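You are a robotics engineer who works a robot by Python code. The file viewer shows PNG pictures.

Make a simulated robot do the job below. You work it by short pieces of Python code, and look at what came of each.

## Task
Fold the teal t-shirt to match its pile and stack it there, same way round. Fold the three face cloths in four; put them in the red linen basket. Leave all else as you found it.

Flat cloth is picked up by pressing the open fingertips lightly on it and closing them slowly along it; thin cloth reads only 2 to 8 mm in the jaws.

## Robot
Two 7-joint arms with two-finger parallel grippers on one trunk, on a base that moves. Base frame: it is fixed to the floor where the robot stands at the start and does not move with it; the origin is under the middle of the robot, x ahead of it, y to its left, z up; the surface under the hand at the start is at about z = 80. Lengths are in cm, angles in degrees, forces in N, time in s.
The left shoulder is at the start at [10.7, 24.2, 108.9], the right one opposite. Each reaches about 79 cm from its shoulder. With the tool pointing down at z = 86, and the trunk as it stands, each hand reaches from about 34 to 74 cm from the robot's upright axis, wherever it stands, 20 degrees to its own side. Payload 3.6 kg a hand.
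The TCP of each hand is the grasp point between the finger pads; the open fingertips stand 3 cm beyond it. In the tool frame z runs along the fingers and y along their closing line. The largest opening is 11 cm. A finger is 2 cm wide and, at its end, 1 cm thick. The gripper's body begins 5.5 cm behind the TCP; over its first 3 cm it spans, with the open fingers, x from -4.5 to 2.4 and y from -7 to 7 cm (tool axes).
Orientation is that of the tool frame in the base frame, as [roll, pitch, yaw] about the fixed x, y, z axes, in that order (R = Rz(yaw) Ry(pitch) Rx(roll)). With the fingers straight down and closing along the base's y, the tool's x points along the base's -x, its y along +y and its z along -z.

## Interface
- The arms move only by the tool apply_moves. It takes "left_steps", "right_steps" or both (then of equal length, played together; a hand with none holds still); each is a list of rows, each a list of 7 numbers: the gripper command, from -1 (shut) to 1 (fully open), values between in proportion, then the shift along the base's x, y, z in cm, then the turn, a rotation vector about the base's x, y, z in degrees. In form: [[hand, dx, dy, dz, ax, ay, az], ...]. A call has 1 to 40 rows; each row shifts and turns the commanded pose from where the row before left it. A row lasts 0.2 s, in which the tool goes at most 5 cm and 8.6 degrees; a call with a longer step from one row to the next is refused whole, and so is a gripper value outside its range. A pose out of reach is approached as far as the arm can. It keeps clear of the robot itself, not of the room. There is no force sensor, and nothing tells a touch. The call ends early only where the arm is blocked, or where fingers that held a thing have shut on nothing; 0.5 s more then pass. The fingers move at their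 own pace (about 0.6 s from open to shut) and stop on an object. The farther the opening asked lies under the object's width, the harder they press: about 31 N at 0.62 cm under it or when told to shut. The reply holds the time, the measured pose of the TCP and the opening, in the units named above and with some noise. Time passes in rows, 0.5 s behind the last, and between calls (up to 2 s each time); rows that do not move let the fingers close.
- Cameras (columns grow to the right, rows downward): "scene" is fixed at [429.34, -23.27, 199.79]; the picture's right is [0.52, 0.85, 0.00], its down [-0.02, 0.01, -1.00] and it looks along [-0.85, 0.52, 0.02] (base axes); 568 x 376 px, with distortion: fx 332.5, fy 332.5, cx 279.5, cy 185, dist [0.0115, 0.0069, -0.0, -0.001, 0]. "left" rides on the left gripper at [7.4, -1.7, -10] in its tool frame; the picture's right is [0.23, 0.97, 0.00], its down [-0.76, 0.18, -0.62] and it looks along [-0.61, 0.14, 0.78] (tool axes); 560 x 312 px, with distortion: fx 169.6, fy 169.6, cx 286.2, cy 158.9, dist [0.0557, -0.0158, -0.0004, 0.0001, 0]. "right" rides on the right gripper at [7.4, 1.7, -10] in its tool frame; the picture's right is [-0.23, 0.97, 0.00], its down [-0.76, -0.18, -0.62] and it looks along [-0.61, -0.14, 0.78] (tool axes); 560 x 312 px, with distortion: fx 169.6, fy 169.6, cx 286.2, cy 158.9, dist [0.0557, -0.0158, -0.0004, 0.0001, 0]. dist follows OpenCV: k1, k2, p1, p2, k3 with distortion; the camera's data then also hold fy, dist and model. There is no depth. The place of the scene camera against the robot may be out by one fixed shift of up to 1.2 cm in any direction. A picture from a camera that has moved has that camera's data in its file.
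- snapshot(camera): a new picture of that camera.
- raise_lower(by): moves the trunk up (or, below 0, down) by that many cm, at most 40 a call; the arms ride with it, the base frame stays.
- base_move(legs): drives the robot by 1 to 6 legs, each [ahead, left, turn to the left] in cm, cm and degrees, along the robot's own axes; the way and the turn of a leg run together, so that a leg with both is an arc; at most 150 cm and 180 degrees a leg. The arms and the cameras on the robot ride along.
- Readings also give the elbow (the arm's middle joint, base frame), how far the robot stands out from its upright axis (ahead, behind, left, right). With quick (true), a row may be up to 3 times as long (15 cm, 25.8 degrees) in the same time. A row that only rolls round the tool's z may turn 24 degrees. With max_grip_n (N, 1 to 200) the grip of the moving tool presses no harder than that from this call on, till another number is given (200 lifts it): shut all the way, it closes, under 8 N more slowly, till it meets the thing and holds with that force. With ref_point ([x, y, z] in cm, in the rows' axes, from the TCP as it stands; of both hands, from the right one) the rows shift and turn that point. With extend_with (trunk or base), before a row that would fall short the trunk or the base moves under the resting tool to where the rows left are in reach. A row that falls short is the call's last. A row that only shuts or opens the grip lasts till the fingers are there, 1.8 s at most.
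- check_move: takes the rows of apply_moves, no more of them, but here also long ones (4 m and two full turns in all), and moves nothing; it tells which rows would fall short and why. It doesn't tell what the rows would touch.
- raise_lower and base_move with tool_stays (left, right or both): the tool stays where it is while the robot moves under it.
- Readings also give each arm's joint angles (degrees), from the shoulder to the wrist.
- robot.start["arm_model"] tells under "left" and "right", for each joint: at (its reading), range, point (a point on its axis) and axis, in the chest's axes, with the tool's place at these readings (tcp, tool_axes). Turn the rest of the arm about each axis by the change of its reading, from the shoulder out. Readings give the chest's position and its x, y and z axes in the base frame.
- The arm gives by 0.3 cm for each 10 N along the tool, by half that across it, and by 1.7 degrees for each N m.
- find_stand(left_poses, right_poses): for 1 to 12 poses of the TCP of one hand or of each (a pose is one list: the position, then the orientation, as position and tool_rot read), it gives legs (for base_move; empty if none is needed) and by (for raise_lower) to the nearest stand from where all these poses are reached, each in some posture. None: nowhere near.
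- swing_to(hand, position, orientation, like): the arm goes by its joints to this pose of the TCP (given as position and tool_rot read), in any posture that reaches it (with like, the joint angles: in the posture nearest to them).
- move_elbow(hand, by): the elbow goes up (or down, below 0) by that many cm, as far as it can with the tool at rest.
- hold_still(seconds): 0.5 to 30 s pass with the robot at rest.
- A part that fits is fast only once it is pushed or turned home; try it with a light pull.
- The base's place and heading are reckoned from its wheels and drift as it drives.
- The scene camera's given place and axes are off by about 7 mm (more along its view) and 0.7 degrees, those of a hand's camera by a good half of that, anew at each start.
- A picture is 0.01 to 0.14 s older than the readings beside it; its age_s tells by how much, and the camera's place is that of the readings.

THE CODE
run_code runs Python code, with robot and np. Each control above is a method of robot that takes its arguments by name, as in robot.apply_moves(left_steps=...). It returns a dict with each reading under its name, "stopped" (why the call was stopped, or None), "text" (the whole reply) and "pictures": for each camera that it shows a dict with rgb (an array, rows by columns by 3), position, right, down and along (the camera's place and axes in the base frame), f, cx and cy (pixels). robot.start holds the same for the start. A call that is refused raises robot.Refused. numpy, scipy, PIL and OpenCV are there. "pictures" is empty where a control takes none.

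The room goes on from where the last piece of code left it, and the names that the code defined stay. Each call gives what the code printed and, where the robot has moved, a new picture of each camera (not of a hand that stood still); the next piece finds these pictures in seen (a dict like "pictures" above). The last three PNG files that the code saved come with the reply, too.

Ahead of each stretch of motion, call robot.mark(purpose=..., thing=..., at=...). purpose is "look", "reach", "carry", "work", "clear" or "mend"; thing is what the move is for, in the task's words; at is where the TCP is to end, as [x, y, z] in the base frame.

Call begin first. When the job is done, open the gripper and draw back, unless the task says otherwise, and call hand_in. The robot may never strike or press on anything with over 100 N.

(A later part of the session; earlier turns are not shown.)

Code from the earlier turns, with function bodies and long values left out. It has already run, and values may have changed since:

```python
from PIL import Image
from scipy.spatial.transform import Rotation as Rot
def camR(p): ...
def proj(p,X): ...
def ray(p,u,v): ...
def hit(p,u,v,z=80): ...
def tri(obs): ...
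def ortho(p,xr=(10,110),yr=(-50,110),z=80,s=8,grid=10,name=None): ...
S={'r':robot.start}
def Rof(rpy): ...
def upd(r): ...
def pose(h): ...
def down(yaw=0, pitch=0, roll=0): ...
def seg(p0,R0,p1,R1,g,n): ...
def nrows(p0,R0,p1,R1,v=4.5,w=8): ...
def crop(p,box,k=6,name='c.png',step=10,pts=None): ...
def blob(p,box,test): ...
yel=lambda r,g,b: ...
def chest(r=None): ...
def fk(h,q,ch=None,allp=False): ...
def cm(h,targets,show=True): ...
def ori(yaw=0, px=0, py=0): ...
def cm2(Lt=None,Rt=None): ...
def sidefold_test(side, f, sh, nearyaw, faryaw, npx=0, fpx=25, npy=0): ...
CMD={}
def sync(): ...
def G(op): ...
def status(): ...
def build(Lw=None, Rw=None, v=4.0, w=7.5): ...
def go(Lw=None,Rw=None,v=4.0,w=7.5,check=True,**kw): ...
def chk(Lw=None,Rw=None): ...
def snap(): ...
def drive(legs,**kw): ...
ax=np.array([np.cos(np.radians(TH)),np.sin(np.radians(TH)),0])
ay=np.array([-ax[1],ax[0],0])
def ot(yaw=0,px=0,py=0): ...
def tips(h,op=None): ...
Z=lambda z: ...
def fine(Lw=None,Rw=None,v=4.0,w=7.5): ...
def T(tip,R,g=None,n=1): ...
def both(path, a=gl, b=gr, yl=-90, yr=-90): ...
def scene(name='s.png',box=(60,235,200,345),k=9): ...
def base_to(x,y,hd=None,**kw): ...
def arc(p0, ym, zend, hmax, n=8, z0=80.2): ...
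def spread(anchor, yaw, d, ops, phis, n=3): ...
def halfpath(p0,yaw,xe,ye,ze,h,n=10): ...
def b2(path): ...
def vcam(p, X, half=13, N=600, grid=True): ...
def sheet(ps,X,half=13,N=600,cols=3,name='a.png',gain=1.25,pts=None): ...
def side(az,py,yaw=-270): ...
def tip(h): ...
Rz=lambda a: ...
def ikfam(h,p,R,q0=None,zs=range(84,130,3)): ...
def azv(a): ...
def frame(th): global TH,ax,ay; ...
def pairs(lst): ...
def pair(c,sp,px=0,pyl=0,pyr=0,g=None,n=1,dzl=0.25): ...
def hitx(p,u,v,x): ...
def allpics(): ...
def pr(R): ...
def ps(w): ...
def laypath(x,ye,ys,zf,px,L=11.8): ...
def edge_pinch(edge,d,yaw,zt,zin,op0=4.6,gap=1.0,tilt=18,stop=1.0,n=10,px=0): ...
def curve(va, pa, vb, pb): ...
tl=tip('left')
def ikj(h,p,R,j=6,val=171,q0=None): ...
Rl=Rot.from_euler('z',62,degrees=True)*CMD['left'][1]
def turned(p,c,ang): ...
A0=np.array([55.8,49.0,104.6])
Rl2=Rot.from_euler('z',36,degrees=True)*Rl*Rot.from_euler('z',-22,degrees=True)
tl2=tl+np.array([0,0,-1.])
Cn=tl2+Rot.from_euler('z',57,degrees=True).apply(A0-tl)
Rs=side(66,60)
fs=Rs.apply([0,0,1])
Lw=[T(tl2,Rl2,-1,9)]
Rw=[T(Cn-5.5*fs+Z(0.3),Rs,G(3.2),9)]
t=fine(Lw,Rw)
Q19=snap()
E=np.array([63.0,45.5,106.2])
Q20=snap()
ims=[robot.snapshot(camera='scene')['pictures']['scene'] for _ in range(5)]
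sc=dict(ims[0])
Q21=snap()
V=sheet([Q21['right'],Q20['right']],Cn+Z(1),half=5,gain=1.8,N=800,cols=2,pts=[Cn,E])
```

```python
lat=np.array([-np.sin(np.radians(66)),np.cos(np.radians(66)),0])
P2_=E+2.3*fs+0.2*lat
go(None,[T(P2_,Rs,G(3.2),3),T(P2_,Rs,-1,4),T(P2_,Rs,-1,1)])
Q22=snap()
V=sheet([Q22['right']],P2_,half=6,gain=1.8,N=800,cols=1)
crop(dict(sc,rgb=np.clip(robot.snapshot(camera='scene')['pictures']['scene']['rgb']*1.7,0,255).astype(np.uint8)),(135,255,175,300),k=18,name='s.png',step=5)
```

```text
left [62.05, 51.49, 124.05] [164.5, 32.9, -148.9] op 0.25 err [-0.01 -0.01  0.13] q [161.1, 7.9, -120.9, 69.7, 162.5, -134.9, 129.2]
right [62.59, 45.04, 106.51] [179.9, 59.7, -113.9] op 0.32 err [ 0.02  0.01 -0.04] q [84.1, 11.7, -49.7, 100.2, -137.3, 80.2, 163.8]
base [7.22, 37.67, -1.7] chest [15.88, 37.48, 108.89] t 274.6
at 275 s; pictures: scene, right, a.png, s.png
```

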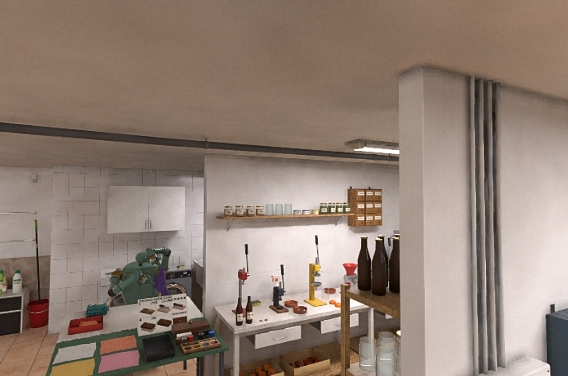

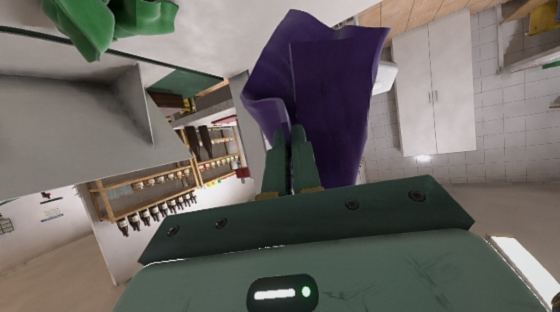

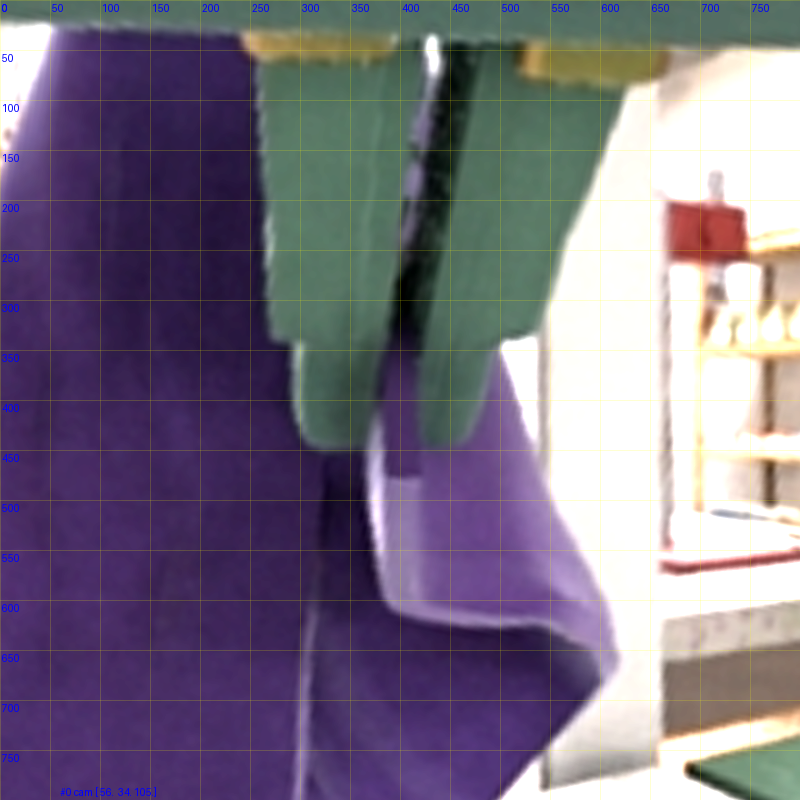

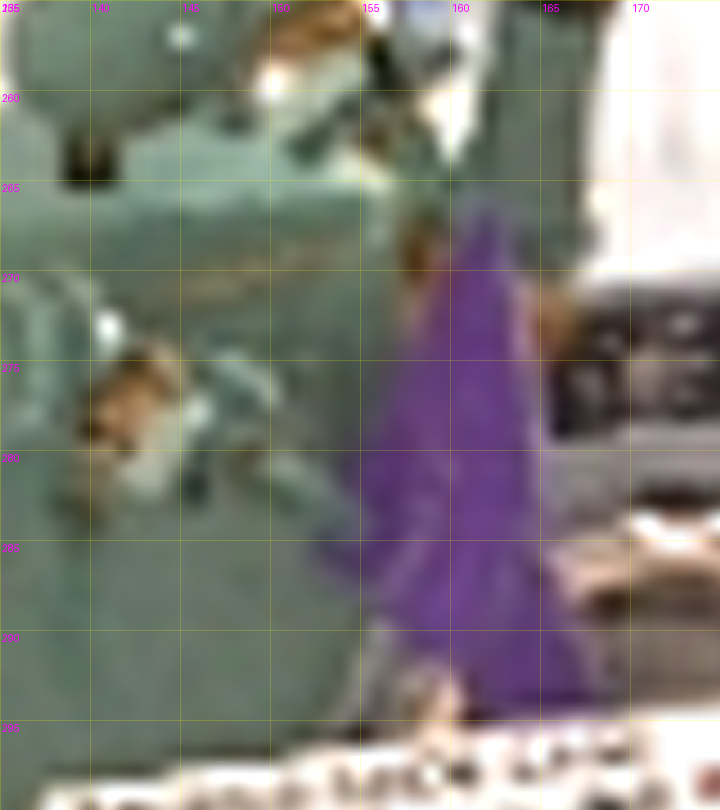

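```python
l3,r3=pair([66,38,109.8],23.3,12,-14,-12)
Lw=[T([63.5,53.5,118],ot(-25,28,0),-1),T([64.5,52,113.5],ot(-62,20,6)),l3]
Rw=[T([64,42,105.8],side(72,44),-1),T([65,34,108],Rot.from_euler('y',-6,degrees=True)*side(82,16)),r3]
t=fine(Lw,Rw); print(t)
if 'every' in t:
    robot.mark(purpose='work',thing='purple face cloth: spread it between the hands',at=[float(a) for a in l3[0]])
    go(Lw,Rw,v=3)
    print(S['r']['right_elbow'],S['r']['left_elbow'])
    Q23=snap()
    I=Image.new('RGB',(1120,1248));
    I.paste(Image.fromarray(Q23['left']['rgb']).resize((1120,624),Image.BICUBIC),(0,0)); I.paste(Image.fromarray(Q23['right']['rgb']).resize((1120,624),Image.BICUBIC),(0,624)); I.save('c.png')
    scene('s.png',(110,245,190,320),10)
```

```text
every row is in reach
left [65.35, 48.82, 113.01] [167.8, -13.9, 89.4] op 0.25 err [-0.12 -0.13  0.11] q [132.6, 17.3, -91.2, 74.1, 150.1, -140.4, 18.0]
right [65.26, 26.97, 112.64] [-168.1, -12.1, -90.6] op 0.32 err [-0.02  0.   -0.03] q [134.9, 12.1, -96.0, 69.4, -126.7, 131.0, 94.9]
base [7.22, 37.67, -1.7] chest [15.8, 37.48, 108.97] t 279.3
[43.92, 8.78, 124.11] [45.59, 67.29, 123.0]
at 280 s; pictures: scene, right, left, c.png, s.png
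```

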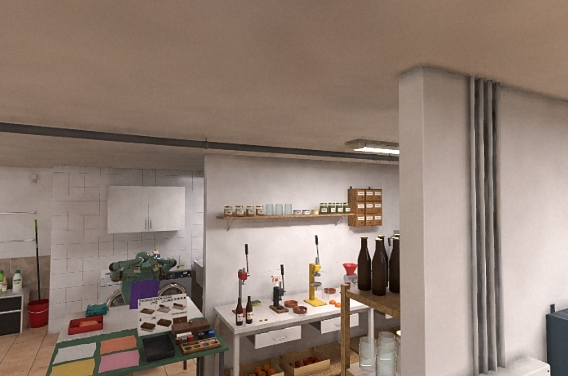

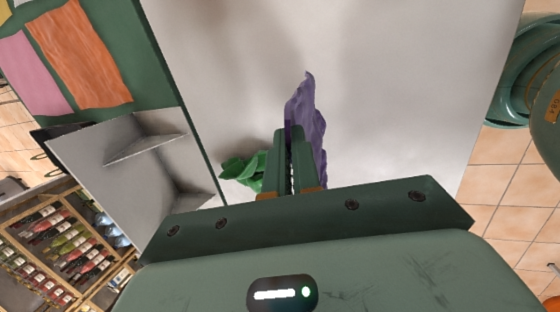

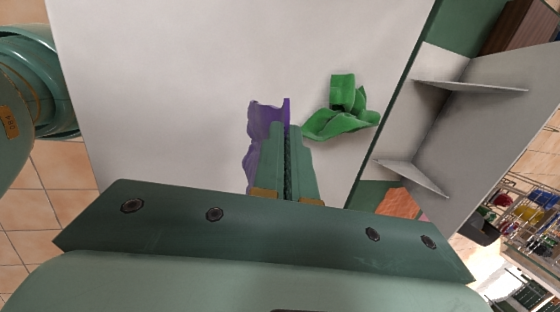

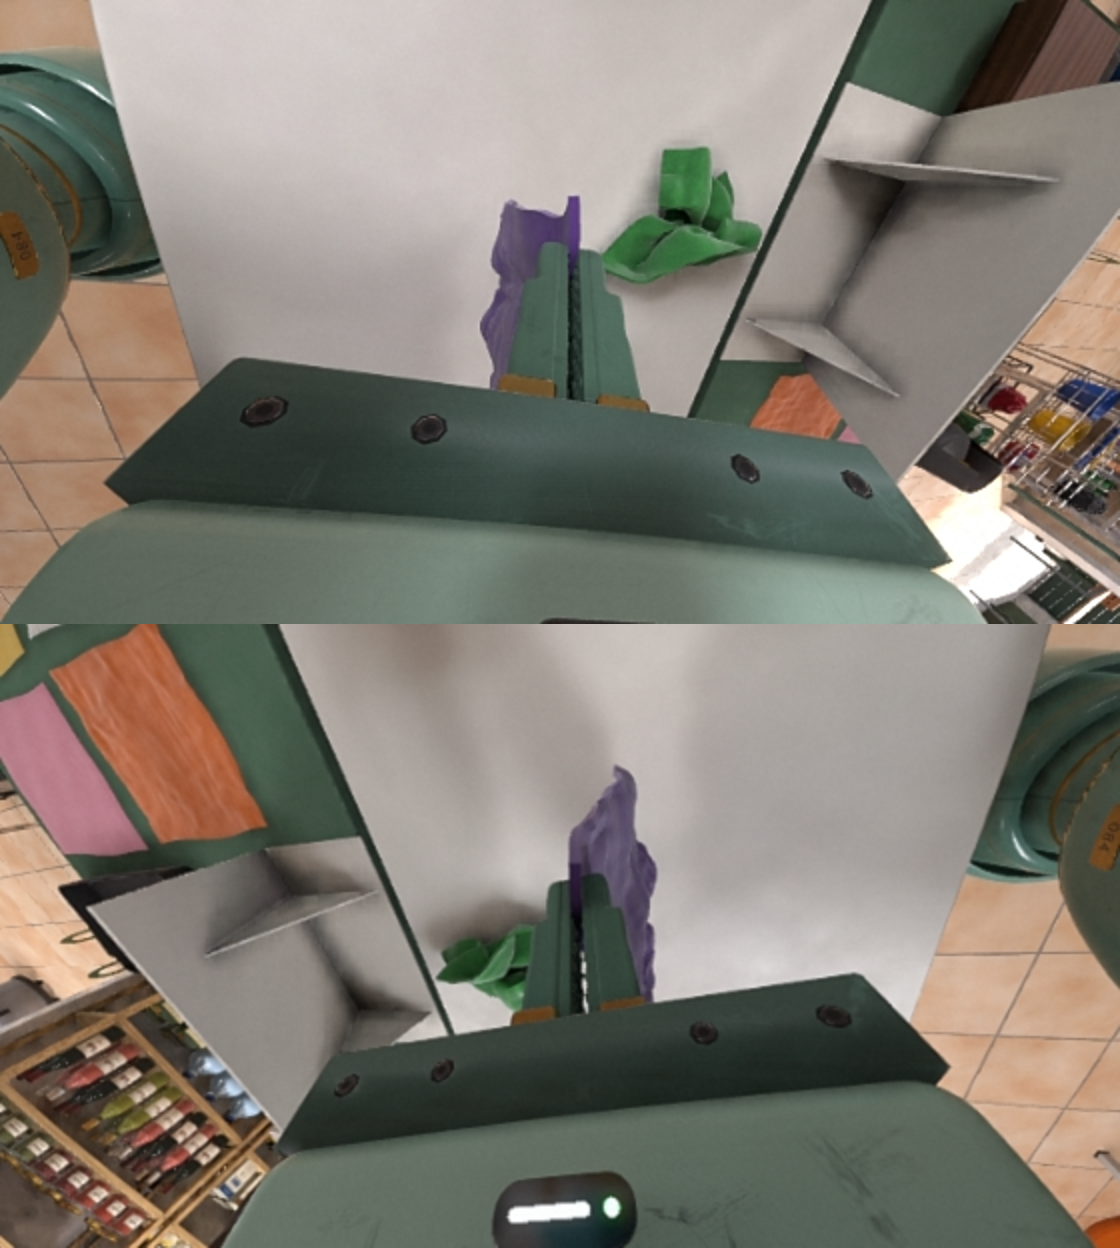

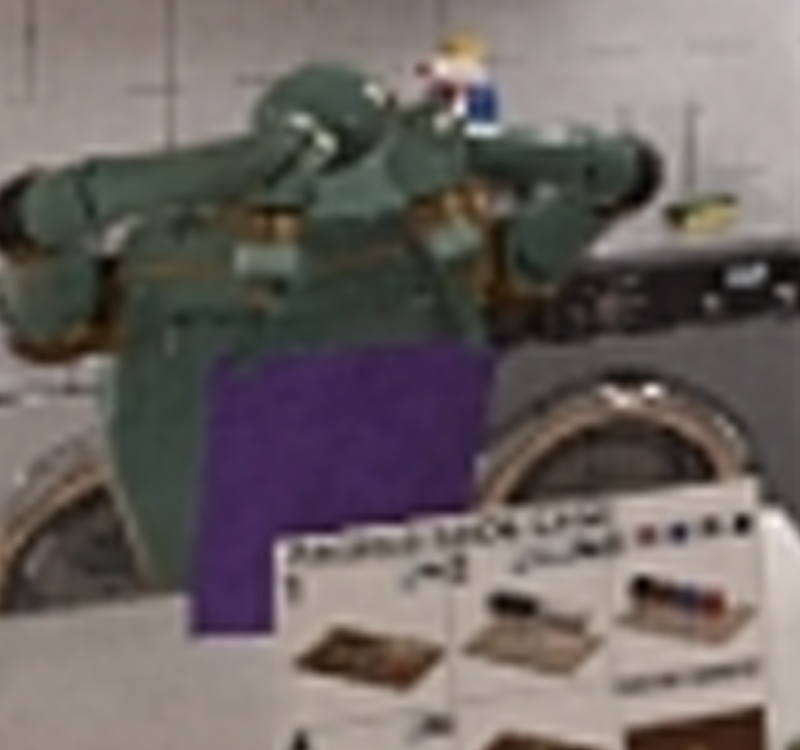

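```python
sc=robot.snapshot(camera='scene')['pictures']['scene']
def onx(p,u,v,x):
    d=ray(p,u,v); o=np.array(p['position']); return (o+d*(x-o[0])/d[0]).round(1)
for n,(u,v) in dict(tr=(205,358),tl=(500,345),br=(190,635),ml=(478,490)).items(): print(n,onx(sc,110+u/10-2.9,245+v/10+0.4,66.3))
print(tip('left'),tip('right'))
for z in(84,85):
    print('R',[hit(Q23['right'],u/2,(v-624)/2,z).round(1) for u,v in[(617,766),(634,790),(636,840),(657,875),(650,920),(655,970)]])
    print('L',[hit(Q23['left'],u/2,v/2,z).round(1) for u,v in[(507,201),(493,250),(500,282),(482,320),(490,380)]])
V=sheet([Q23['right'],Q23['left']],[66,38,88],half=20,gain=1.5,N=900,cols=2)
```

```text
tr [ 66.3  23.1 112.2]
tl [ 66.3  51.  109.6]
br [66.3 22.2 85.3]
ml [66.3 49.  95.1]
[ 66.1   49.65 110.05] [ 65.9   26.35 109.8 ]
R [array([66.8, 22.2, 84. ]), array([65.3, 24.7, 84. ]), array([65.7, 29.8, 84. ]), array([63.7, 34. , 84. ]), array([65. , 39.6, 84. ]), array([65., 47., 84.])]
L [array([65.6, 48.6, 84. ]), array([64.4, 43. , 84. ]), array([65.4, 39.1, 84. ]), array([63.6, 33.8, 84. ]), array([65.1, 24.5, 84. ])]
R [array([66.7, 22.2, 85. ]), array([65.2, 24.6, 85. ]), array([65.5, 29.6, 85. ]), array([63.6, 33.7, 85. ]), array([64.9, 39.2, 85. ]), array([64.9, 46.4, 85. ])]
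L [array([65.5, 48.7, 85. ]), array([64.3, 43.2, 85. ]), array([65.3, 39.4, 85. ]), array([63.5, 34.3, 85. ]), array([65. , 25.2, 85. ])]
at 282 s; pictures: a.png
```

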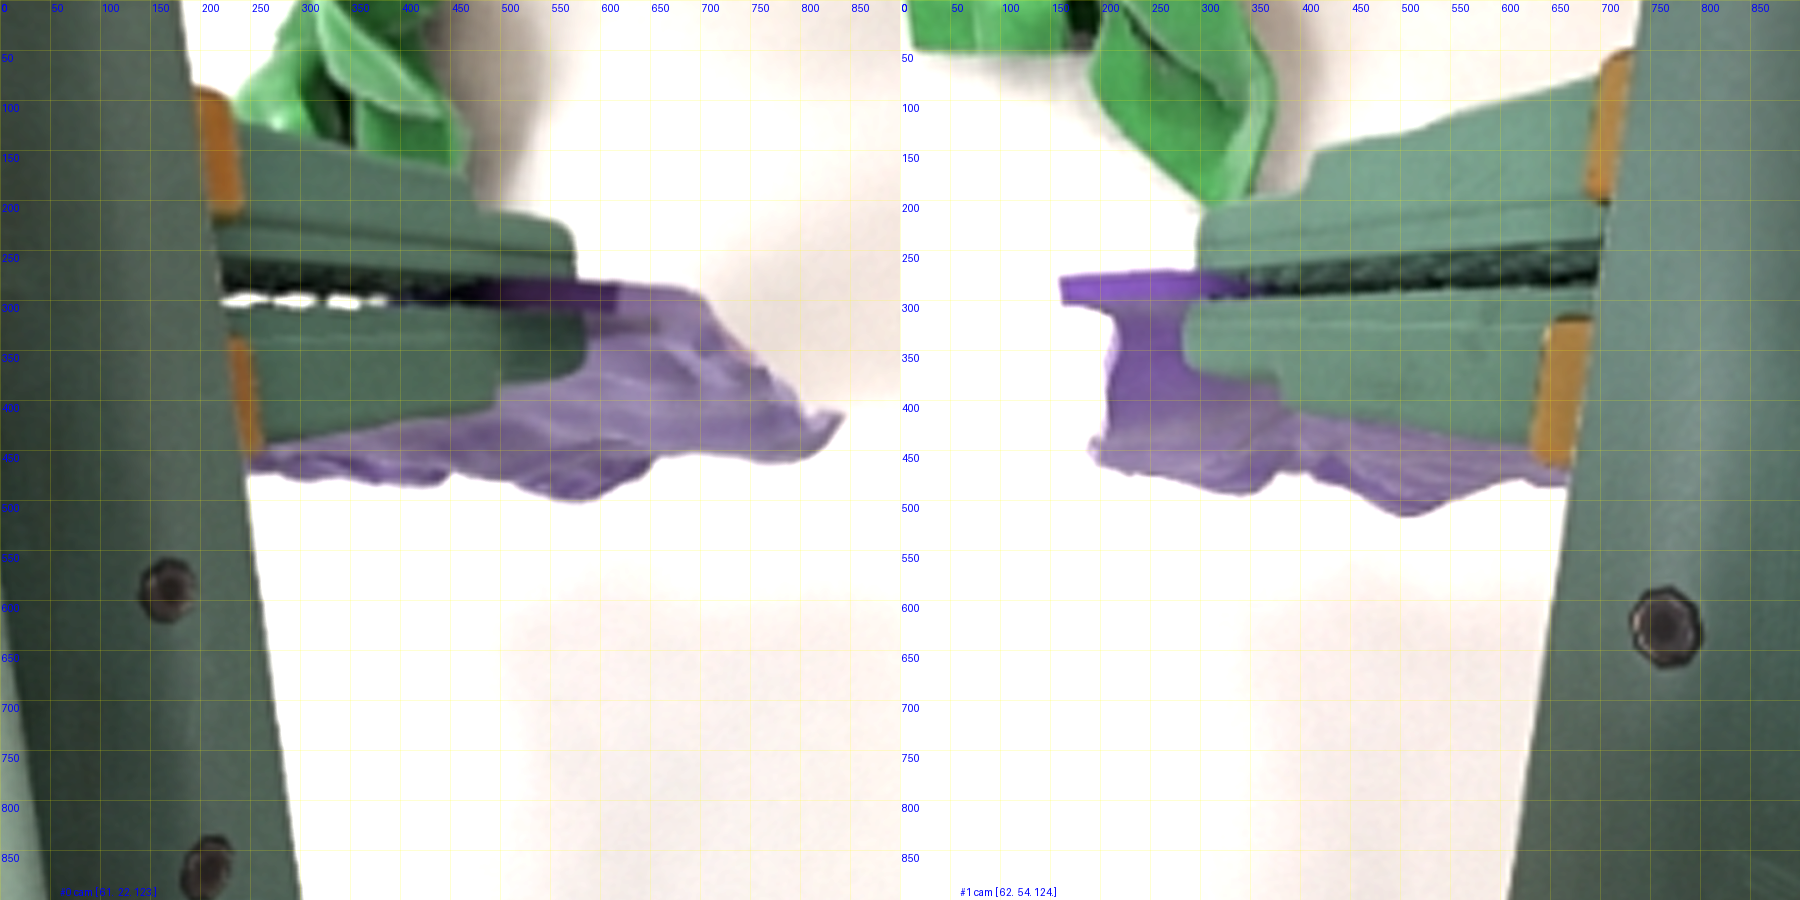

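```python
def pair2(c,sp,px,pyl,pyr,ex,g=None,n=1):
    l,r=pair(c,sp,px,pyl,pyr,g,n); return (l[0]+np.array(ex,float),)+l[1:],r
lst=[([72.5,38,106.6],23.5,16,-14,-12,[0,0,1.2]),([68.5,38,104.2],23.5,16,-14,-12,[0,0,1.2]),([63.5,38,101],23.5,16,-14,-12,[0,0,1.1]),([57.5,38,96],23.5,16,-14,-12,[-0.3,0,1.0]),([52,38,90.6],23.5,14,-14,-12,[-0.5,0,1.0])]
o=[pair2(*a) for a in lst]; Lw=[x[0] for x in o]; Rw=[x[1] for x in o]
t=fine(Lw,Rw,v=2.2); print(t)
if 'every' in t:
    robot.mark(purpose='work',thing='purple face cloth: lay it and fold it in half',at=[float(a) for a in Lw[-1][0]])
    go(Lw,Rw,v=2.2)
    Q24=snap()
    a=ortho(Q24['left'],xr=(46,78),yr=(18,58),z=80.4,s=22,grid=2); b=ortho(Q24['right'],xr=(46,78),yr=(18,58),z=80.4,s=22,grid=2)
    I=Image.new('RGB',(1760,704)); I.paste(a,(0,0)); I.paste(b,(880,0)); I.save('b.png')
    I=Image.new('RGB',(1120,1248));
    I.paste(Image.fromarray(Q24['left']['rgb']).resize((1120,624),Image.BICUBIC),(0,0)); I.paste(Image.fromarray(Q24['right']['rgb']).resize((1120,624),Image.BICUBIC),(0,624)); I.save('c.png')
```

```text
every row is in reach
left [50.8, 49.03, 94.93] [165.8, -13.6, 89.4] op 0.25 err [-0.07 -0.02  0.26] q [119.3, 29.2, -96.1, 125.6, 130.5, -121.9, 46.1]
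right [51.14, 26.95, 93.47] [-165.8, -12.1, -90.4] op 0.32 err [-0.04  0.09  0.02] q [113.4, 25.0, -92.9, 121.7, -139.0, 123.7, 139.9]
base [7.22, 37.67, -1.7] chest [15.84, 37.48, 108.92] t 286.5
at 286 s; pictures: scene, right, left, b.png, c.png
```

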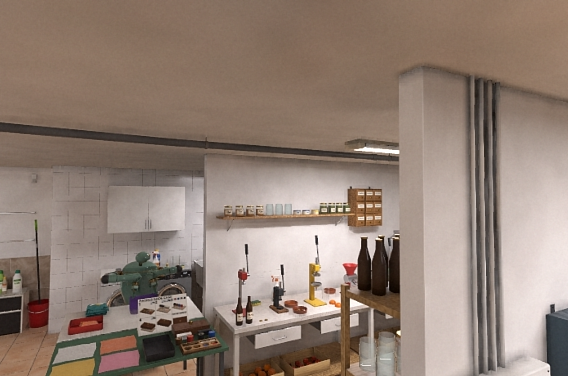

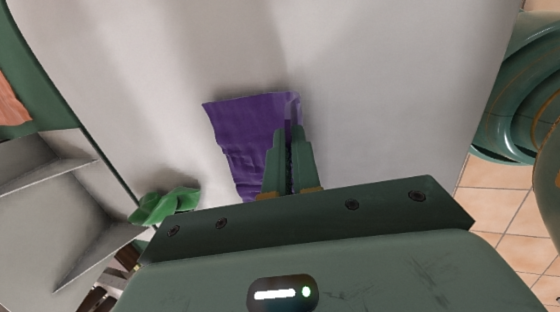

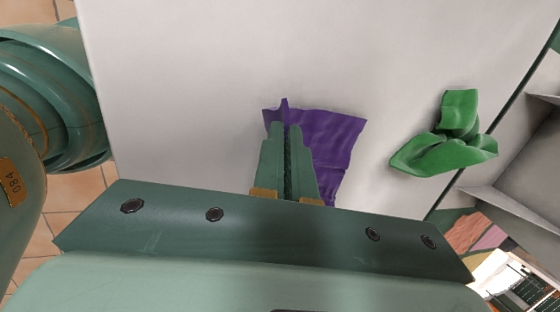

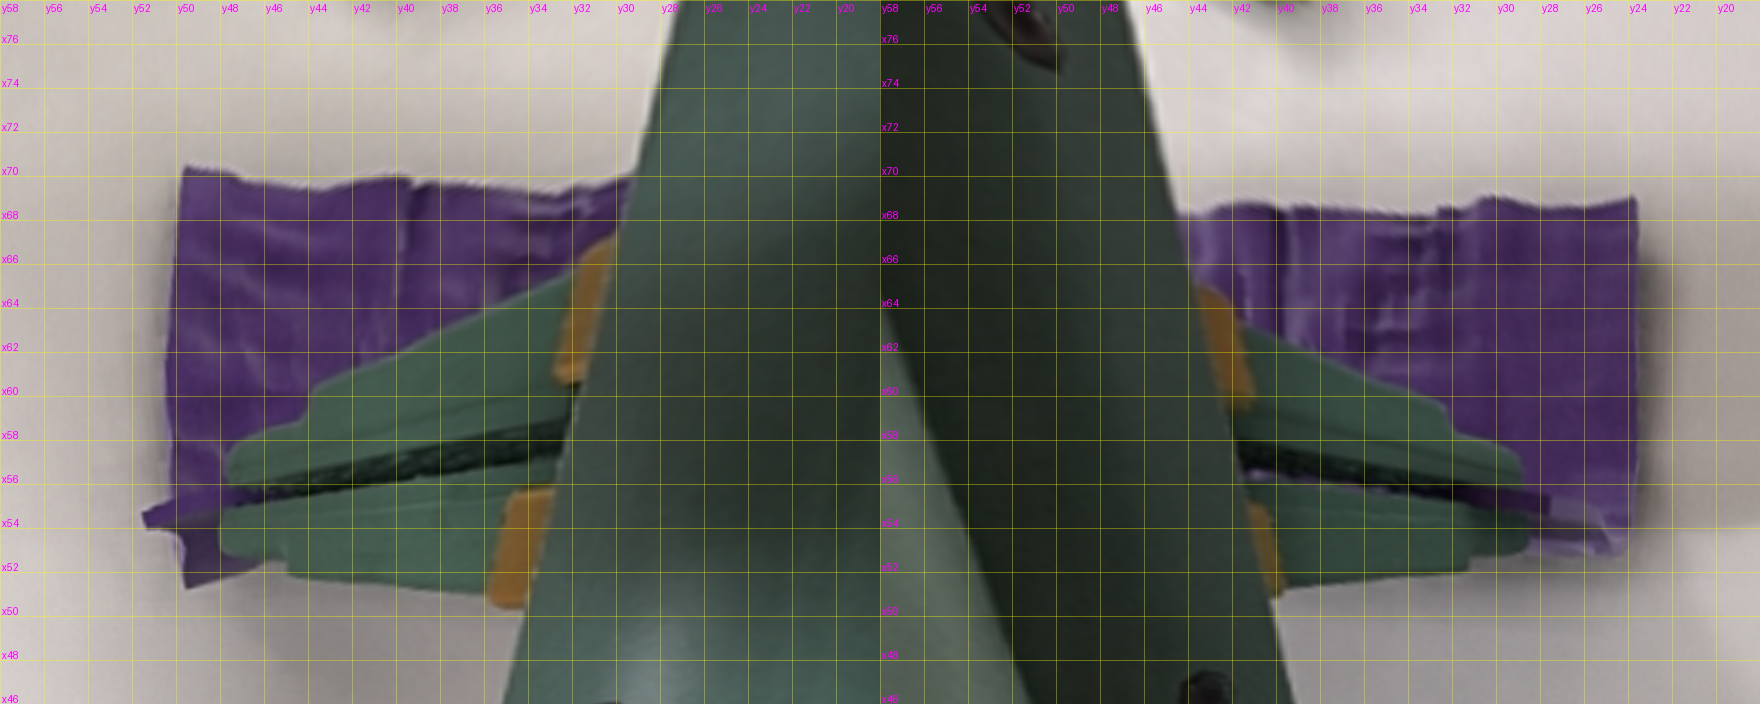

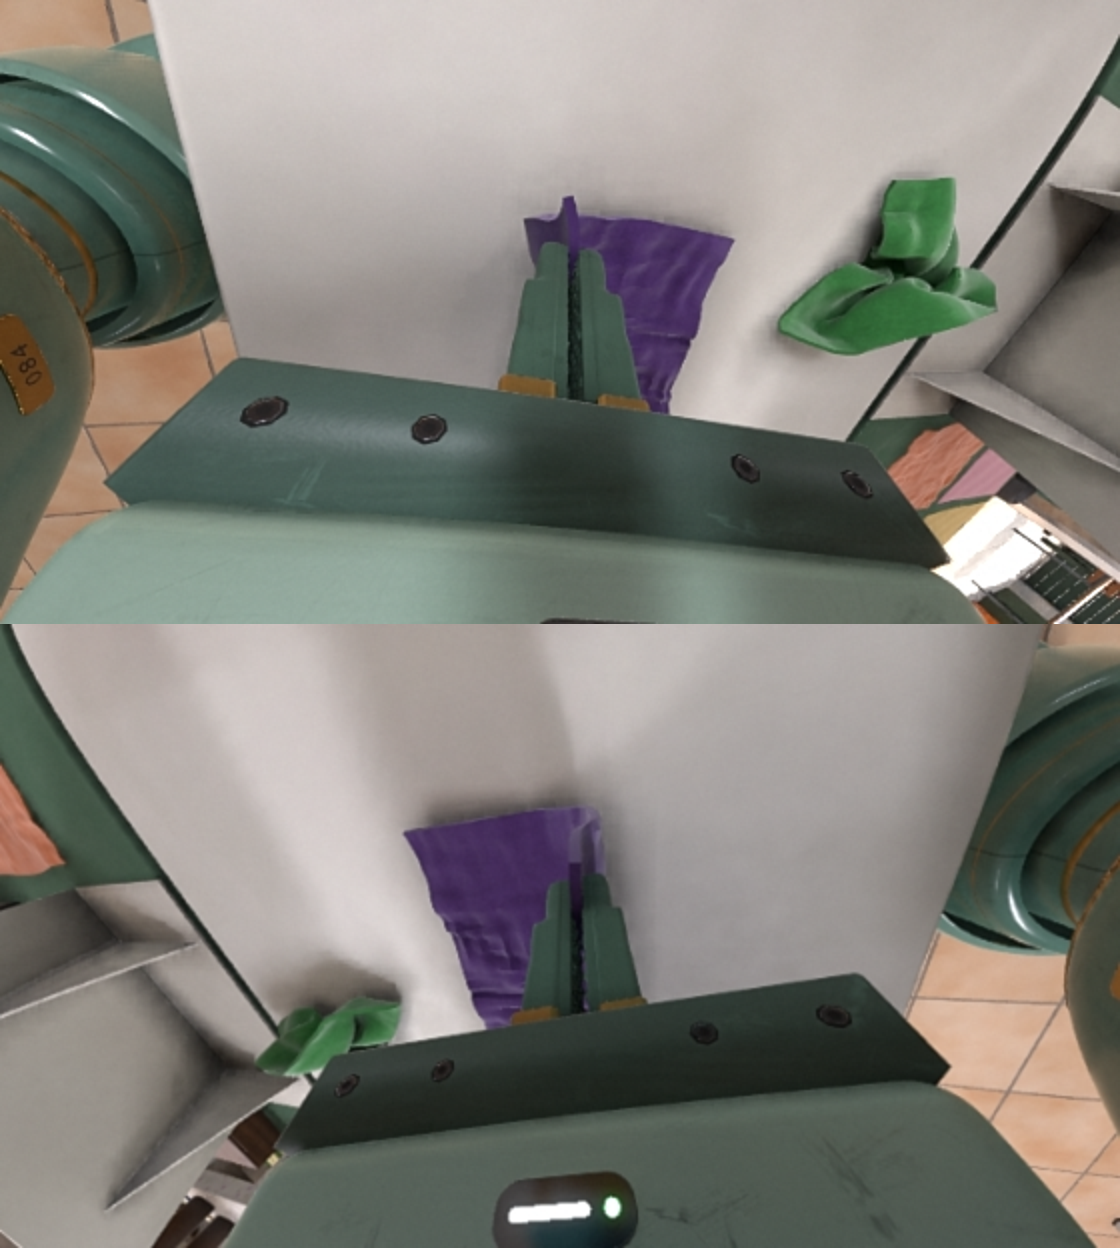

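```python
lst=[([55.0,37.7,91.2],23.5,5,-14,-12,[0.6,0,1.0]),([61,37.3,87.3],23.5,-6,-12,-10,[1.6,0,0.7]),([66.2,37.1,81.4],23.5,-14,-10,-8,[2.1,0,0.0])]
o=[pair2(*a) for a in lst]; Lw=[x[0] for x in o]; Rw=[x[1] for x in o]
t=fine(Lw,Rw,v=2.0); print(t)
if 'every' in t:
    go(Lw,Rw,v=2.0)
    Q25=snap()
    a=ortho(Q25['left'],xr=(50,78),yr=(18,58),z=80.8,s=22,grid=2); b=ortho(Q25['right'],xr=(50,78),yr=(18,58),z=80.8,s=22,grid=2)
    I=Image.new('RGB',(1760,616)); I.paste(a,(0,0)); I.paste(b,(880,0)); I.save('b.png')
    I=Image.new('RGB',(1120,1248));
    I.paste(Image.fromarray(Q25['left']['rgb']).resize((1120,624),Image.BICUBIC),(0,0)); I.paste(Image.fromarray(Q25['right']['rgb']).resize((1120,624),Image.BICUBIC),(0,624)); I.save('c.png')
```

```text
every row is in reach
left [69.05, 48.2, 84.76] [-166.3, -9.8, 89.4] op 0.25 err [-0.07 -0.14  0.24] q [98.8, 6.2, -89.9, 44.3, 133.7, -128.3, -3.5]
right [66.69, 25.73, 84.35] [166.0, -8.1, -90.2] op 0.32 err [-0.14 -0.02  0.07] q [102.7, 7.4, -100.3, 51.7, -121.4, 118.9, 93.3]
base [7.22, 37.67, -1.7] chest [15.85, 37.47, 108.91] t 289.6
at 290 s; pictures: scene, right, left, b.png, c.png
```

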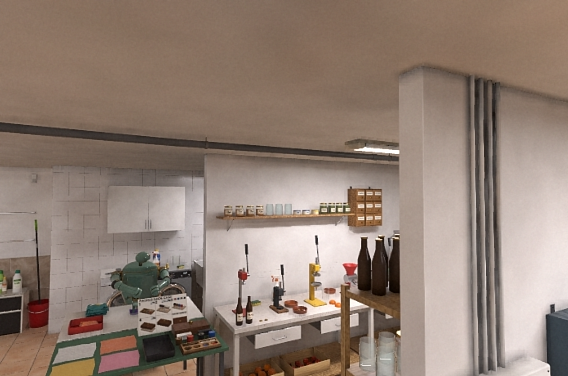

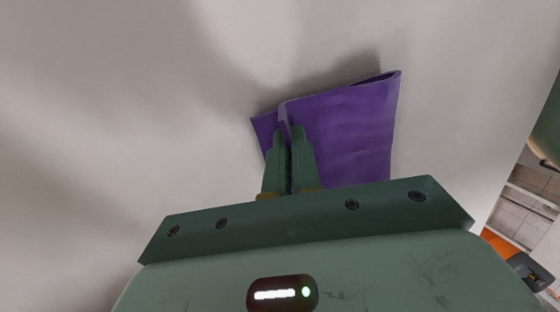

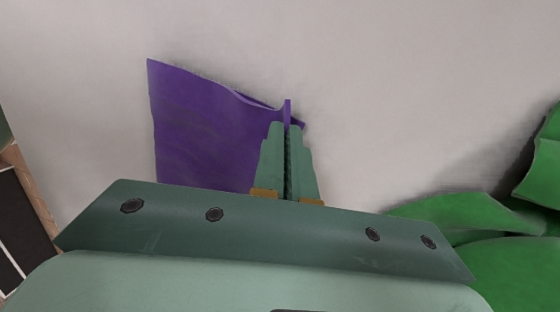

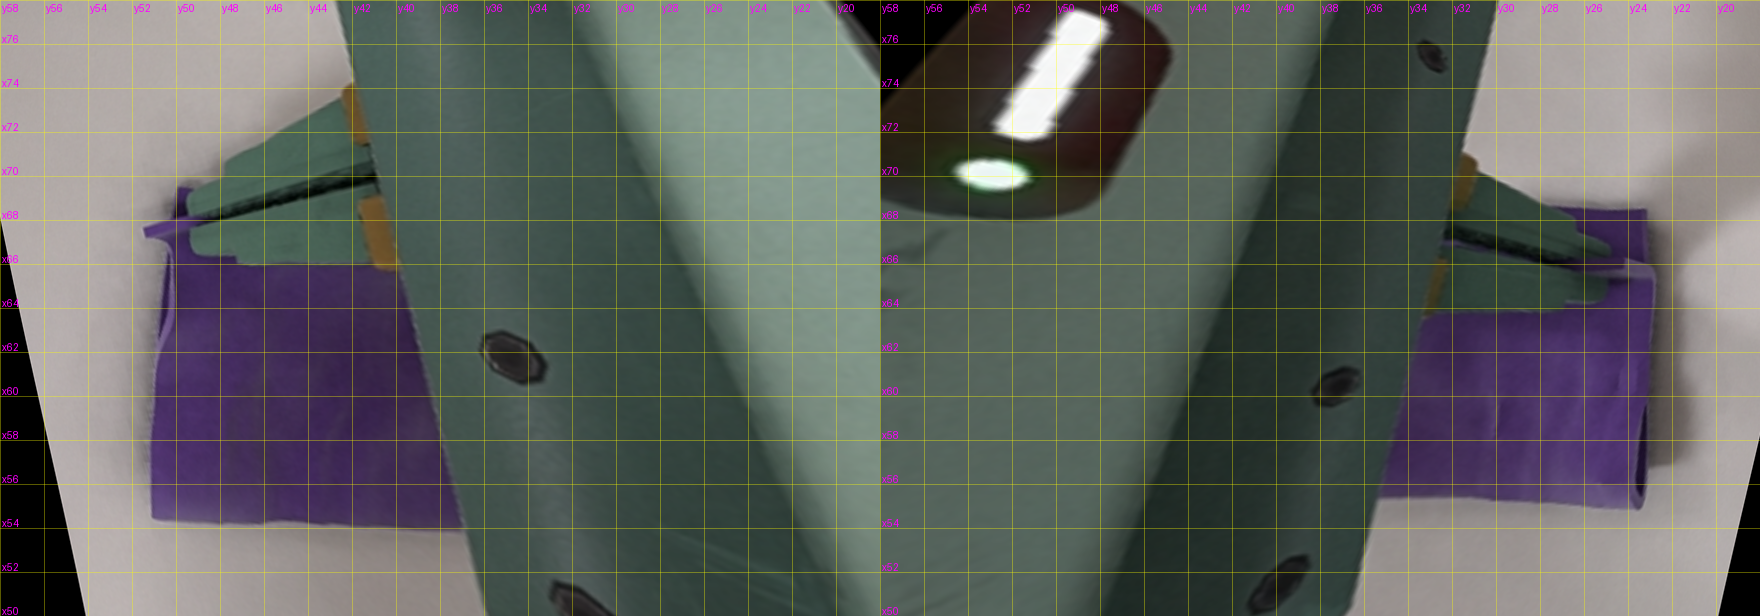

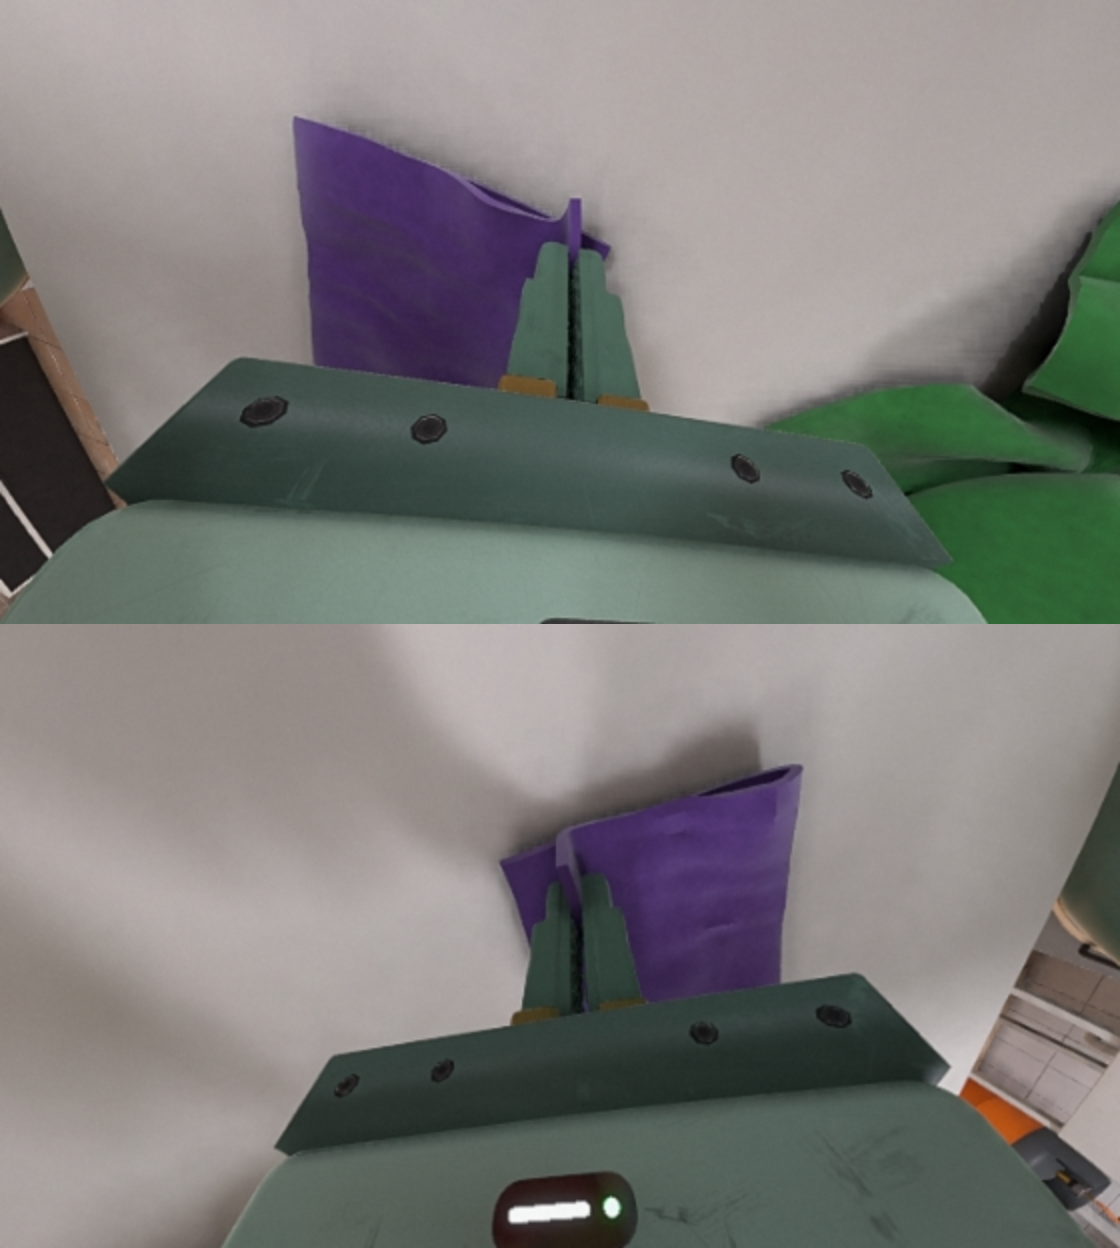

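```python
robot.mark(purpose='clear',thing='purple face cloth',at=[62,24,90])
tl_,tr_=tip('left'),tip('right'); RL,RR=CMD['left'][1],CMD['right'][1]
Lw=[];Rw=[]
for op in(0.9,1.8,2.8):
    e=ax*np.cos(np.radians(14))-Z(np.sin(np.radians(14)))
    Lw.append(T(tl_+e*(op-0.3)/2+Z(0.2*op),RL,G(op),1)); Rw.append(T(tr_+e*(op-0.3)/2+Z(0.2*op),RR,G(op),1))
Lw+=[T(tl_+ax*2.0+Z(3.2),RL,G(3),2),T([68,54,90],ot(-90,-5,0),G(3.4)),T([65,61,95],ot(-90,0,-5),G(3.6))]
Rw+=[T(tr_+ax*2.2+Z(3.8),RR,G(3),2),T([65,24,88],ot(-230,-5,0),G(3.8)),T([61.7,24.3,87],ot(-180,0,8),G(4.4))]
t=fine(Lw,Rw); print(t)
if 'every' in t:
    go(Lw,Rw)
    Q26=snap()
    a=ortho(Q26['left'],xr=(50,78),yr=(18,58),z=80.8,s=22,grid=2); b=ortho(Q26['right'],xr=(50,78),yr=(18,58),z=80.8,s=22,grid=2)
    I=Image.new('RGB',(1760,616)); I.paste(a,(0,0)); I.paste(b,(880,0)); I.save('b.png')
    I=Image.new('RGB',(1120,1248));
    I.paste(Image.fromarray(Q26['left']['rgb']).resize((1120,624),Image.BICUBIC),(0,0)); I.paste(Image.fromarray(Q26['right']['rgb']).resize((1120,624),Image.BICUBIC),(0,624)); I.save('c.png')
```

```text
every row is in reach
left [64.86, 61.33, 98.15] [179.9, 4.9, 89.4] op 3.67 err [-0.14  0.07  0.16] q [107.3, 44.7, -78.4, 88.1, 138.7, -124.6, -0.9]
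right [61.61, 23.81, 89.93] [-172.1, -0.1, -0.4] op 4.46 err [-0.09 -0.07 -0.04] q [107.7, 33.1, -93.9, 94.2, -112.9, 96.8, 30.0]
base [7.22, 37.67, -1.7] chest [15.84, 37.47, 108.91] t 293.9
at 294 s; pictures: scene, right, left, b.png, c.png
```

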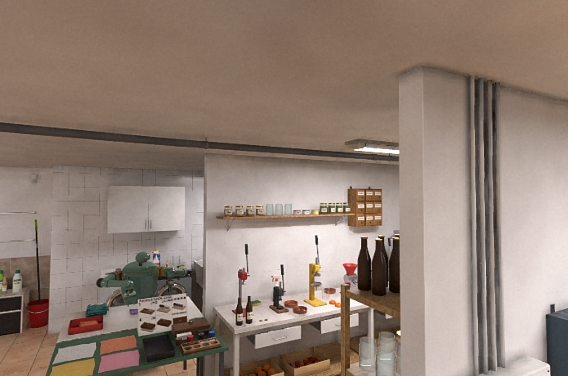

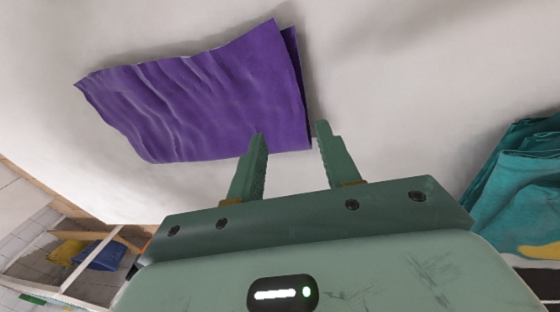

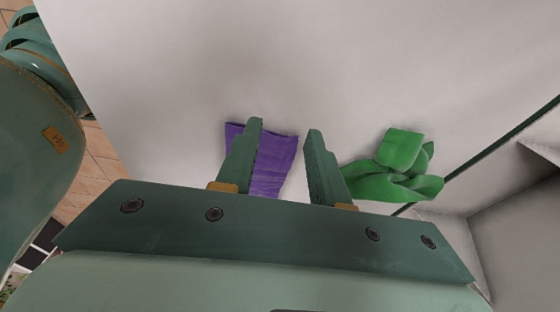

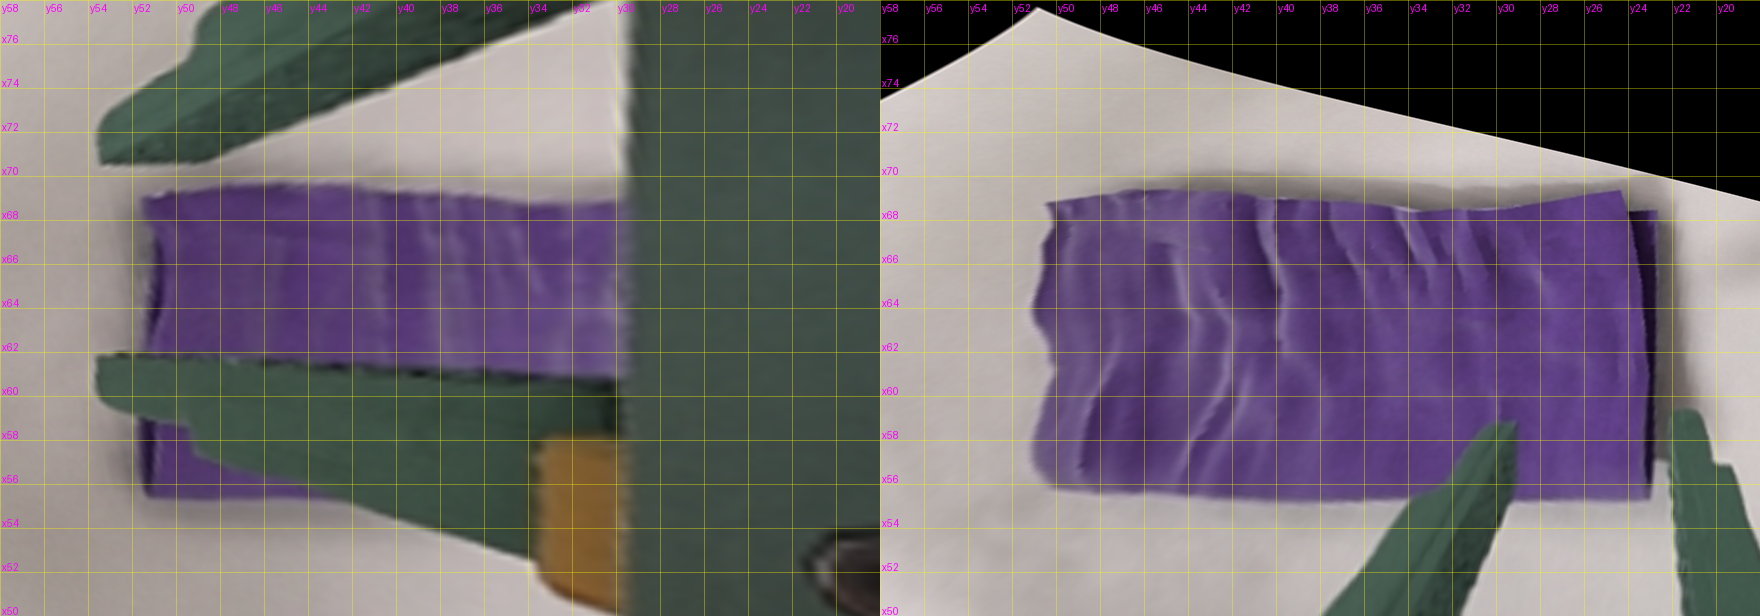

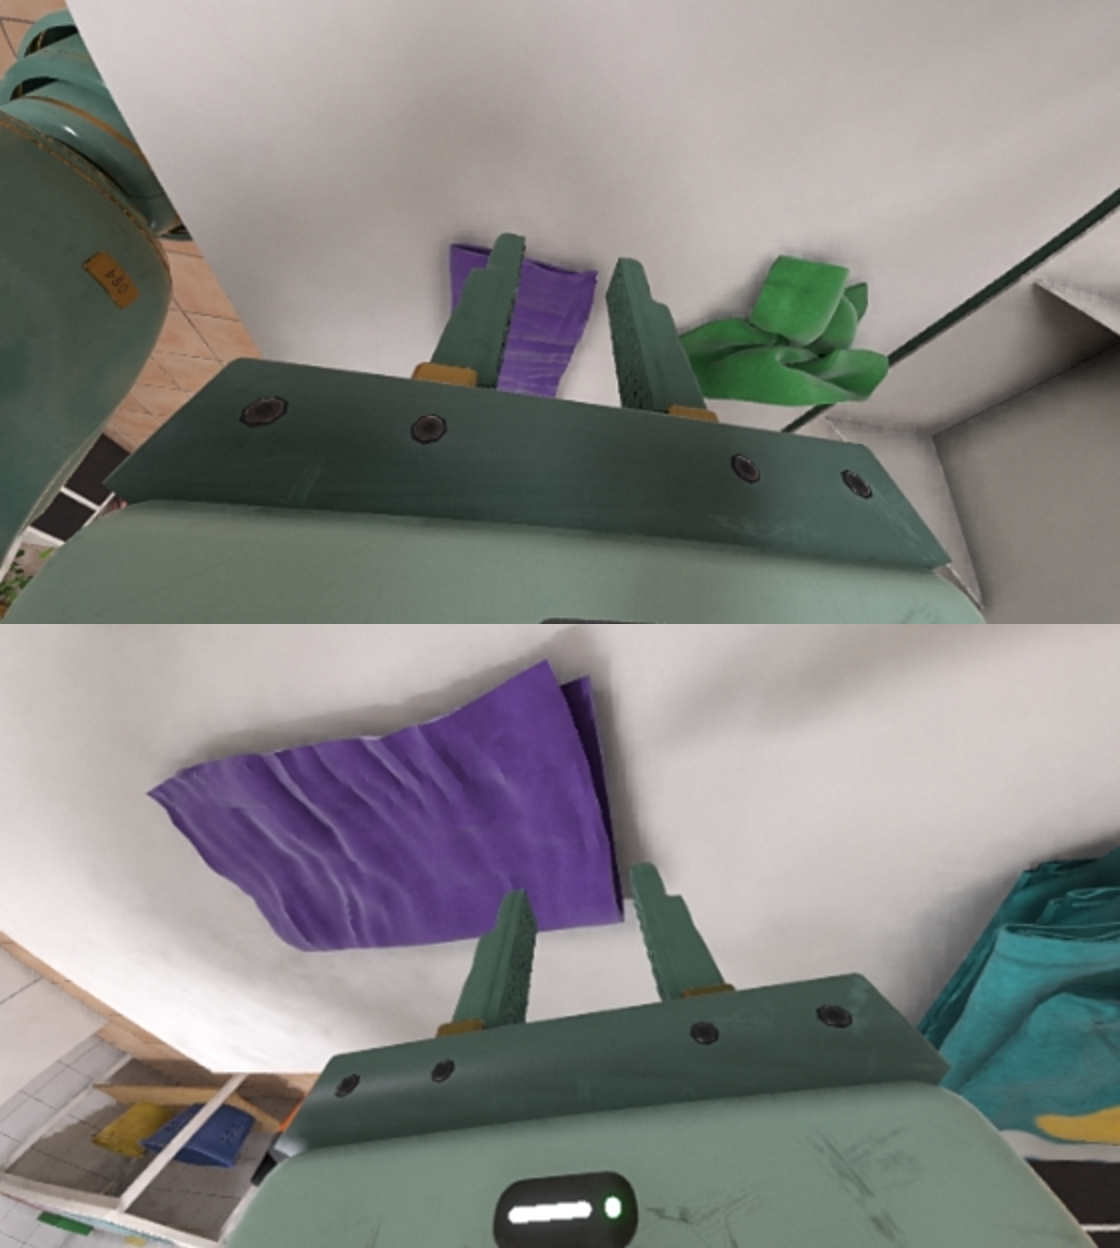

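```python
W,Rp,inner=edge_pinch([62.0,22.9],ay,-180,79.75,80.3,op0=4.3,gap=1.0,tilt=10,stop=0.5)
arc=[T([62,28,84.5],ot(-180,0,8),-1),T([62.1,32,88.7],ot(-180,0,4)),T([62.2,36.8,90.6],ot(-180,0,0)),T([62.3,42.3,87.3],ot(-180,0,-6)),T([62.4,47.0,81.9],ot(-180,0,-12))]
print(inner,fine(None,[W[0],W[-1]]+arc,v=2.5))
robot.mark(purpose='work',thing='purple face cloth: second fold',at=[float(a) for a in arc[-1][0]])
go(None,[(W[0][0],W[0][1],W[0][2],4)]+W[1:]+[(W[-1][0],W[-1][1],-1,1)])
if 0.35<S['r']['right_opening']<0.9:
    go(None,arc[:3],v=2.5)
Q27=snap()
I=Image.new('RGB',(1120,1248));
I.paste(Image.fromarray(Q27['left']['rgb']).resize((1120,624),Image.BICUBIC),(0,0)); I.paste(Image.fromarray(Q27['right']['rgb']).resize((1120,624),Image.BICUBIC),(0,624)); I.save('c.png')
ortho(Q27['right'],xr=(50,78),yr=(22,58),z=80.7,s=25,grid=2,name='b.png')
```

```text
[62.03 26.13  0.  ] right hand would fall short: row 18 (row 18: joint 2 at its end (1 is at the shoulder); short by 0.9 cm and 1.0 degrees; the last pose is in reach with the trunk moved by -15.0 cm; with extend_with the robot looks for a place from which the rows are in reach)
left [64.86, 61.32, 98.15] [179.9, 4.9, 89.4] op 3.67 err [-0.14  0.06  0.16] q [107.3, 44.6, -78.5, 88.1, 138.7, -124.6, -0.9]
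right [61.88, 25.28, 83.23] [-170.0, 0.0, -0.4] op 0.47 err [-0.14 -0.09  0.02] q [99.2, 31.1, -94.3, 91.6, -115.6, 88.7, 32.7]
base [7.22, 37.67, -1.7] chest [15.84, 37.47, 108.91] t 297.3
left [64.87, 61.29, 98.15] [179.9, 4.9, 89.3] op 3.67 err [-0.13  0.03  0.16] q [107.3, 44.6, -78.5, 88.1, 138.7, -124.6, -0.9]
right [62.05, 36.73, 93.58] [-180.0, -0.3, -0.4] op 0.47 err [-0.15 -0.07 -0.02] q [114.0, 7.1, -96.2, 76.4, -113.4, 105.8, 33.8]
base [7.22, 37.67, -1.7] chest [15.85, 37.45, 108.91] t 299.4
at 299 s; pictures: scene, right, c.png, b.png
```

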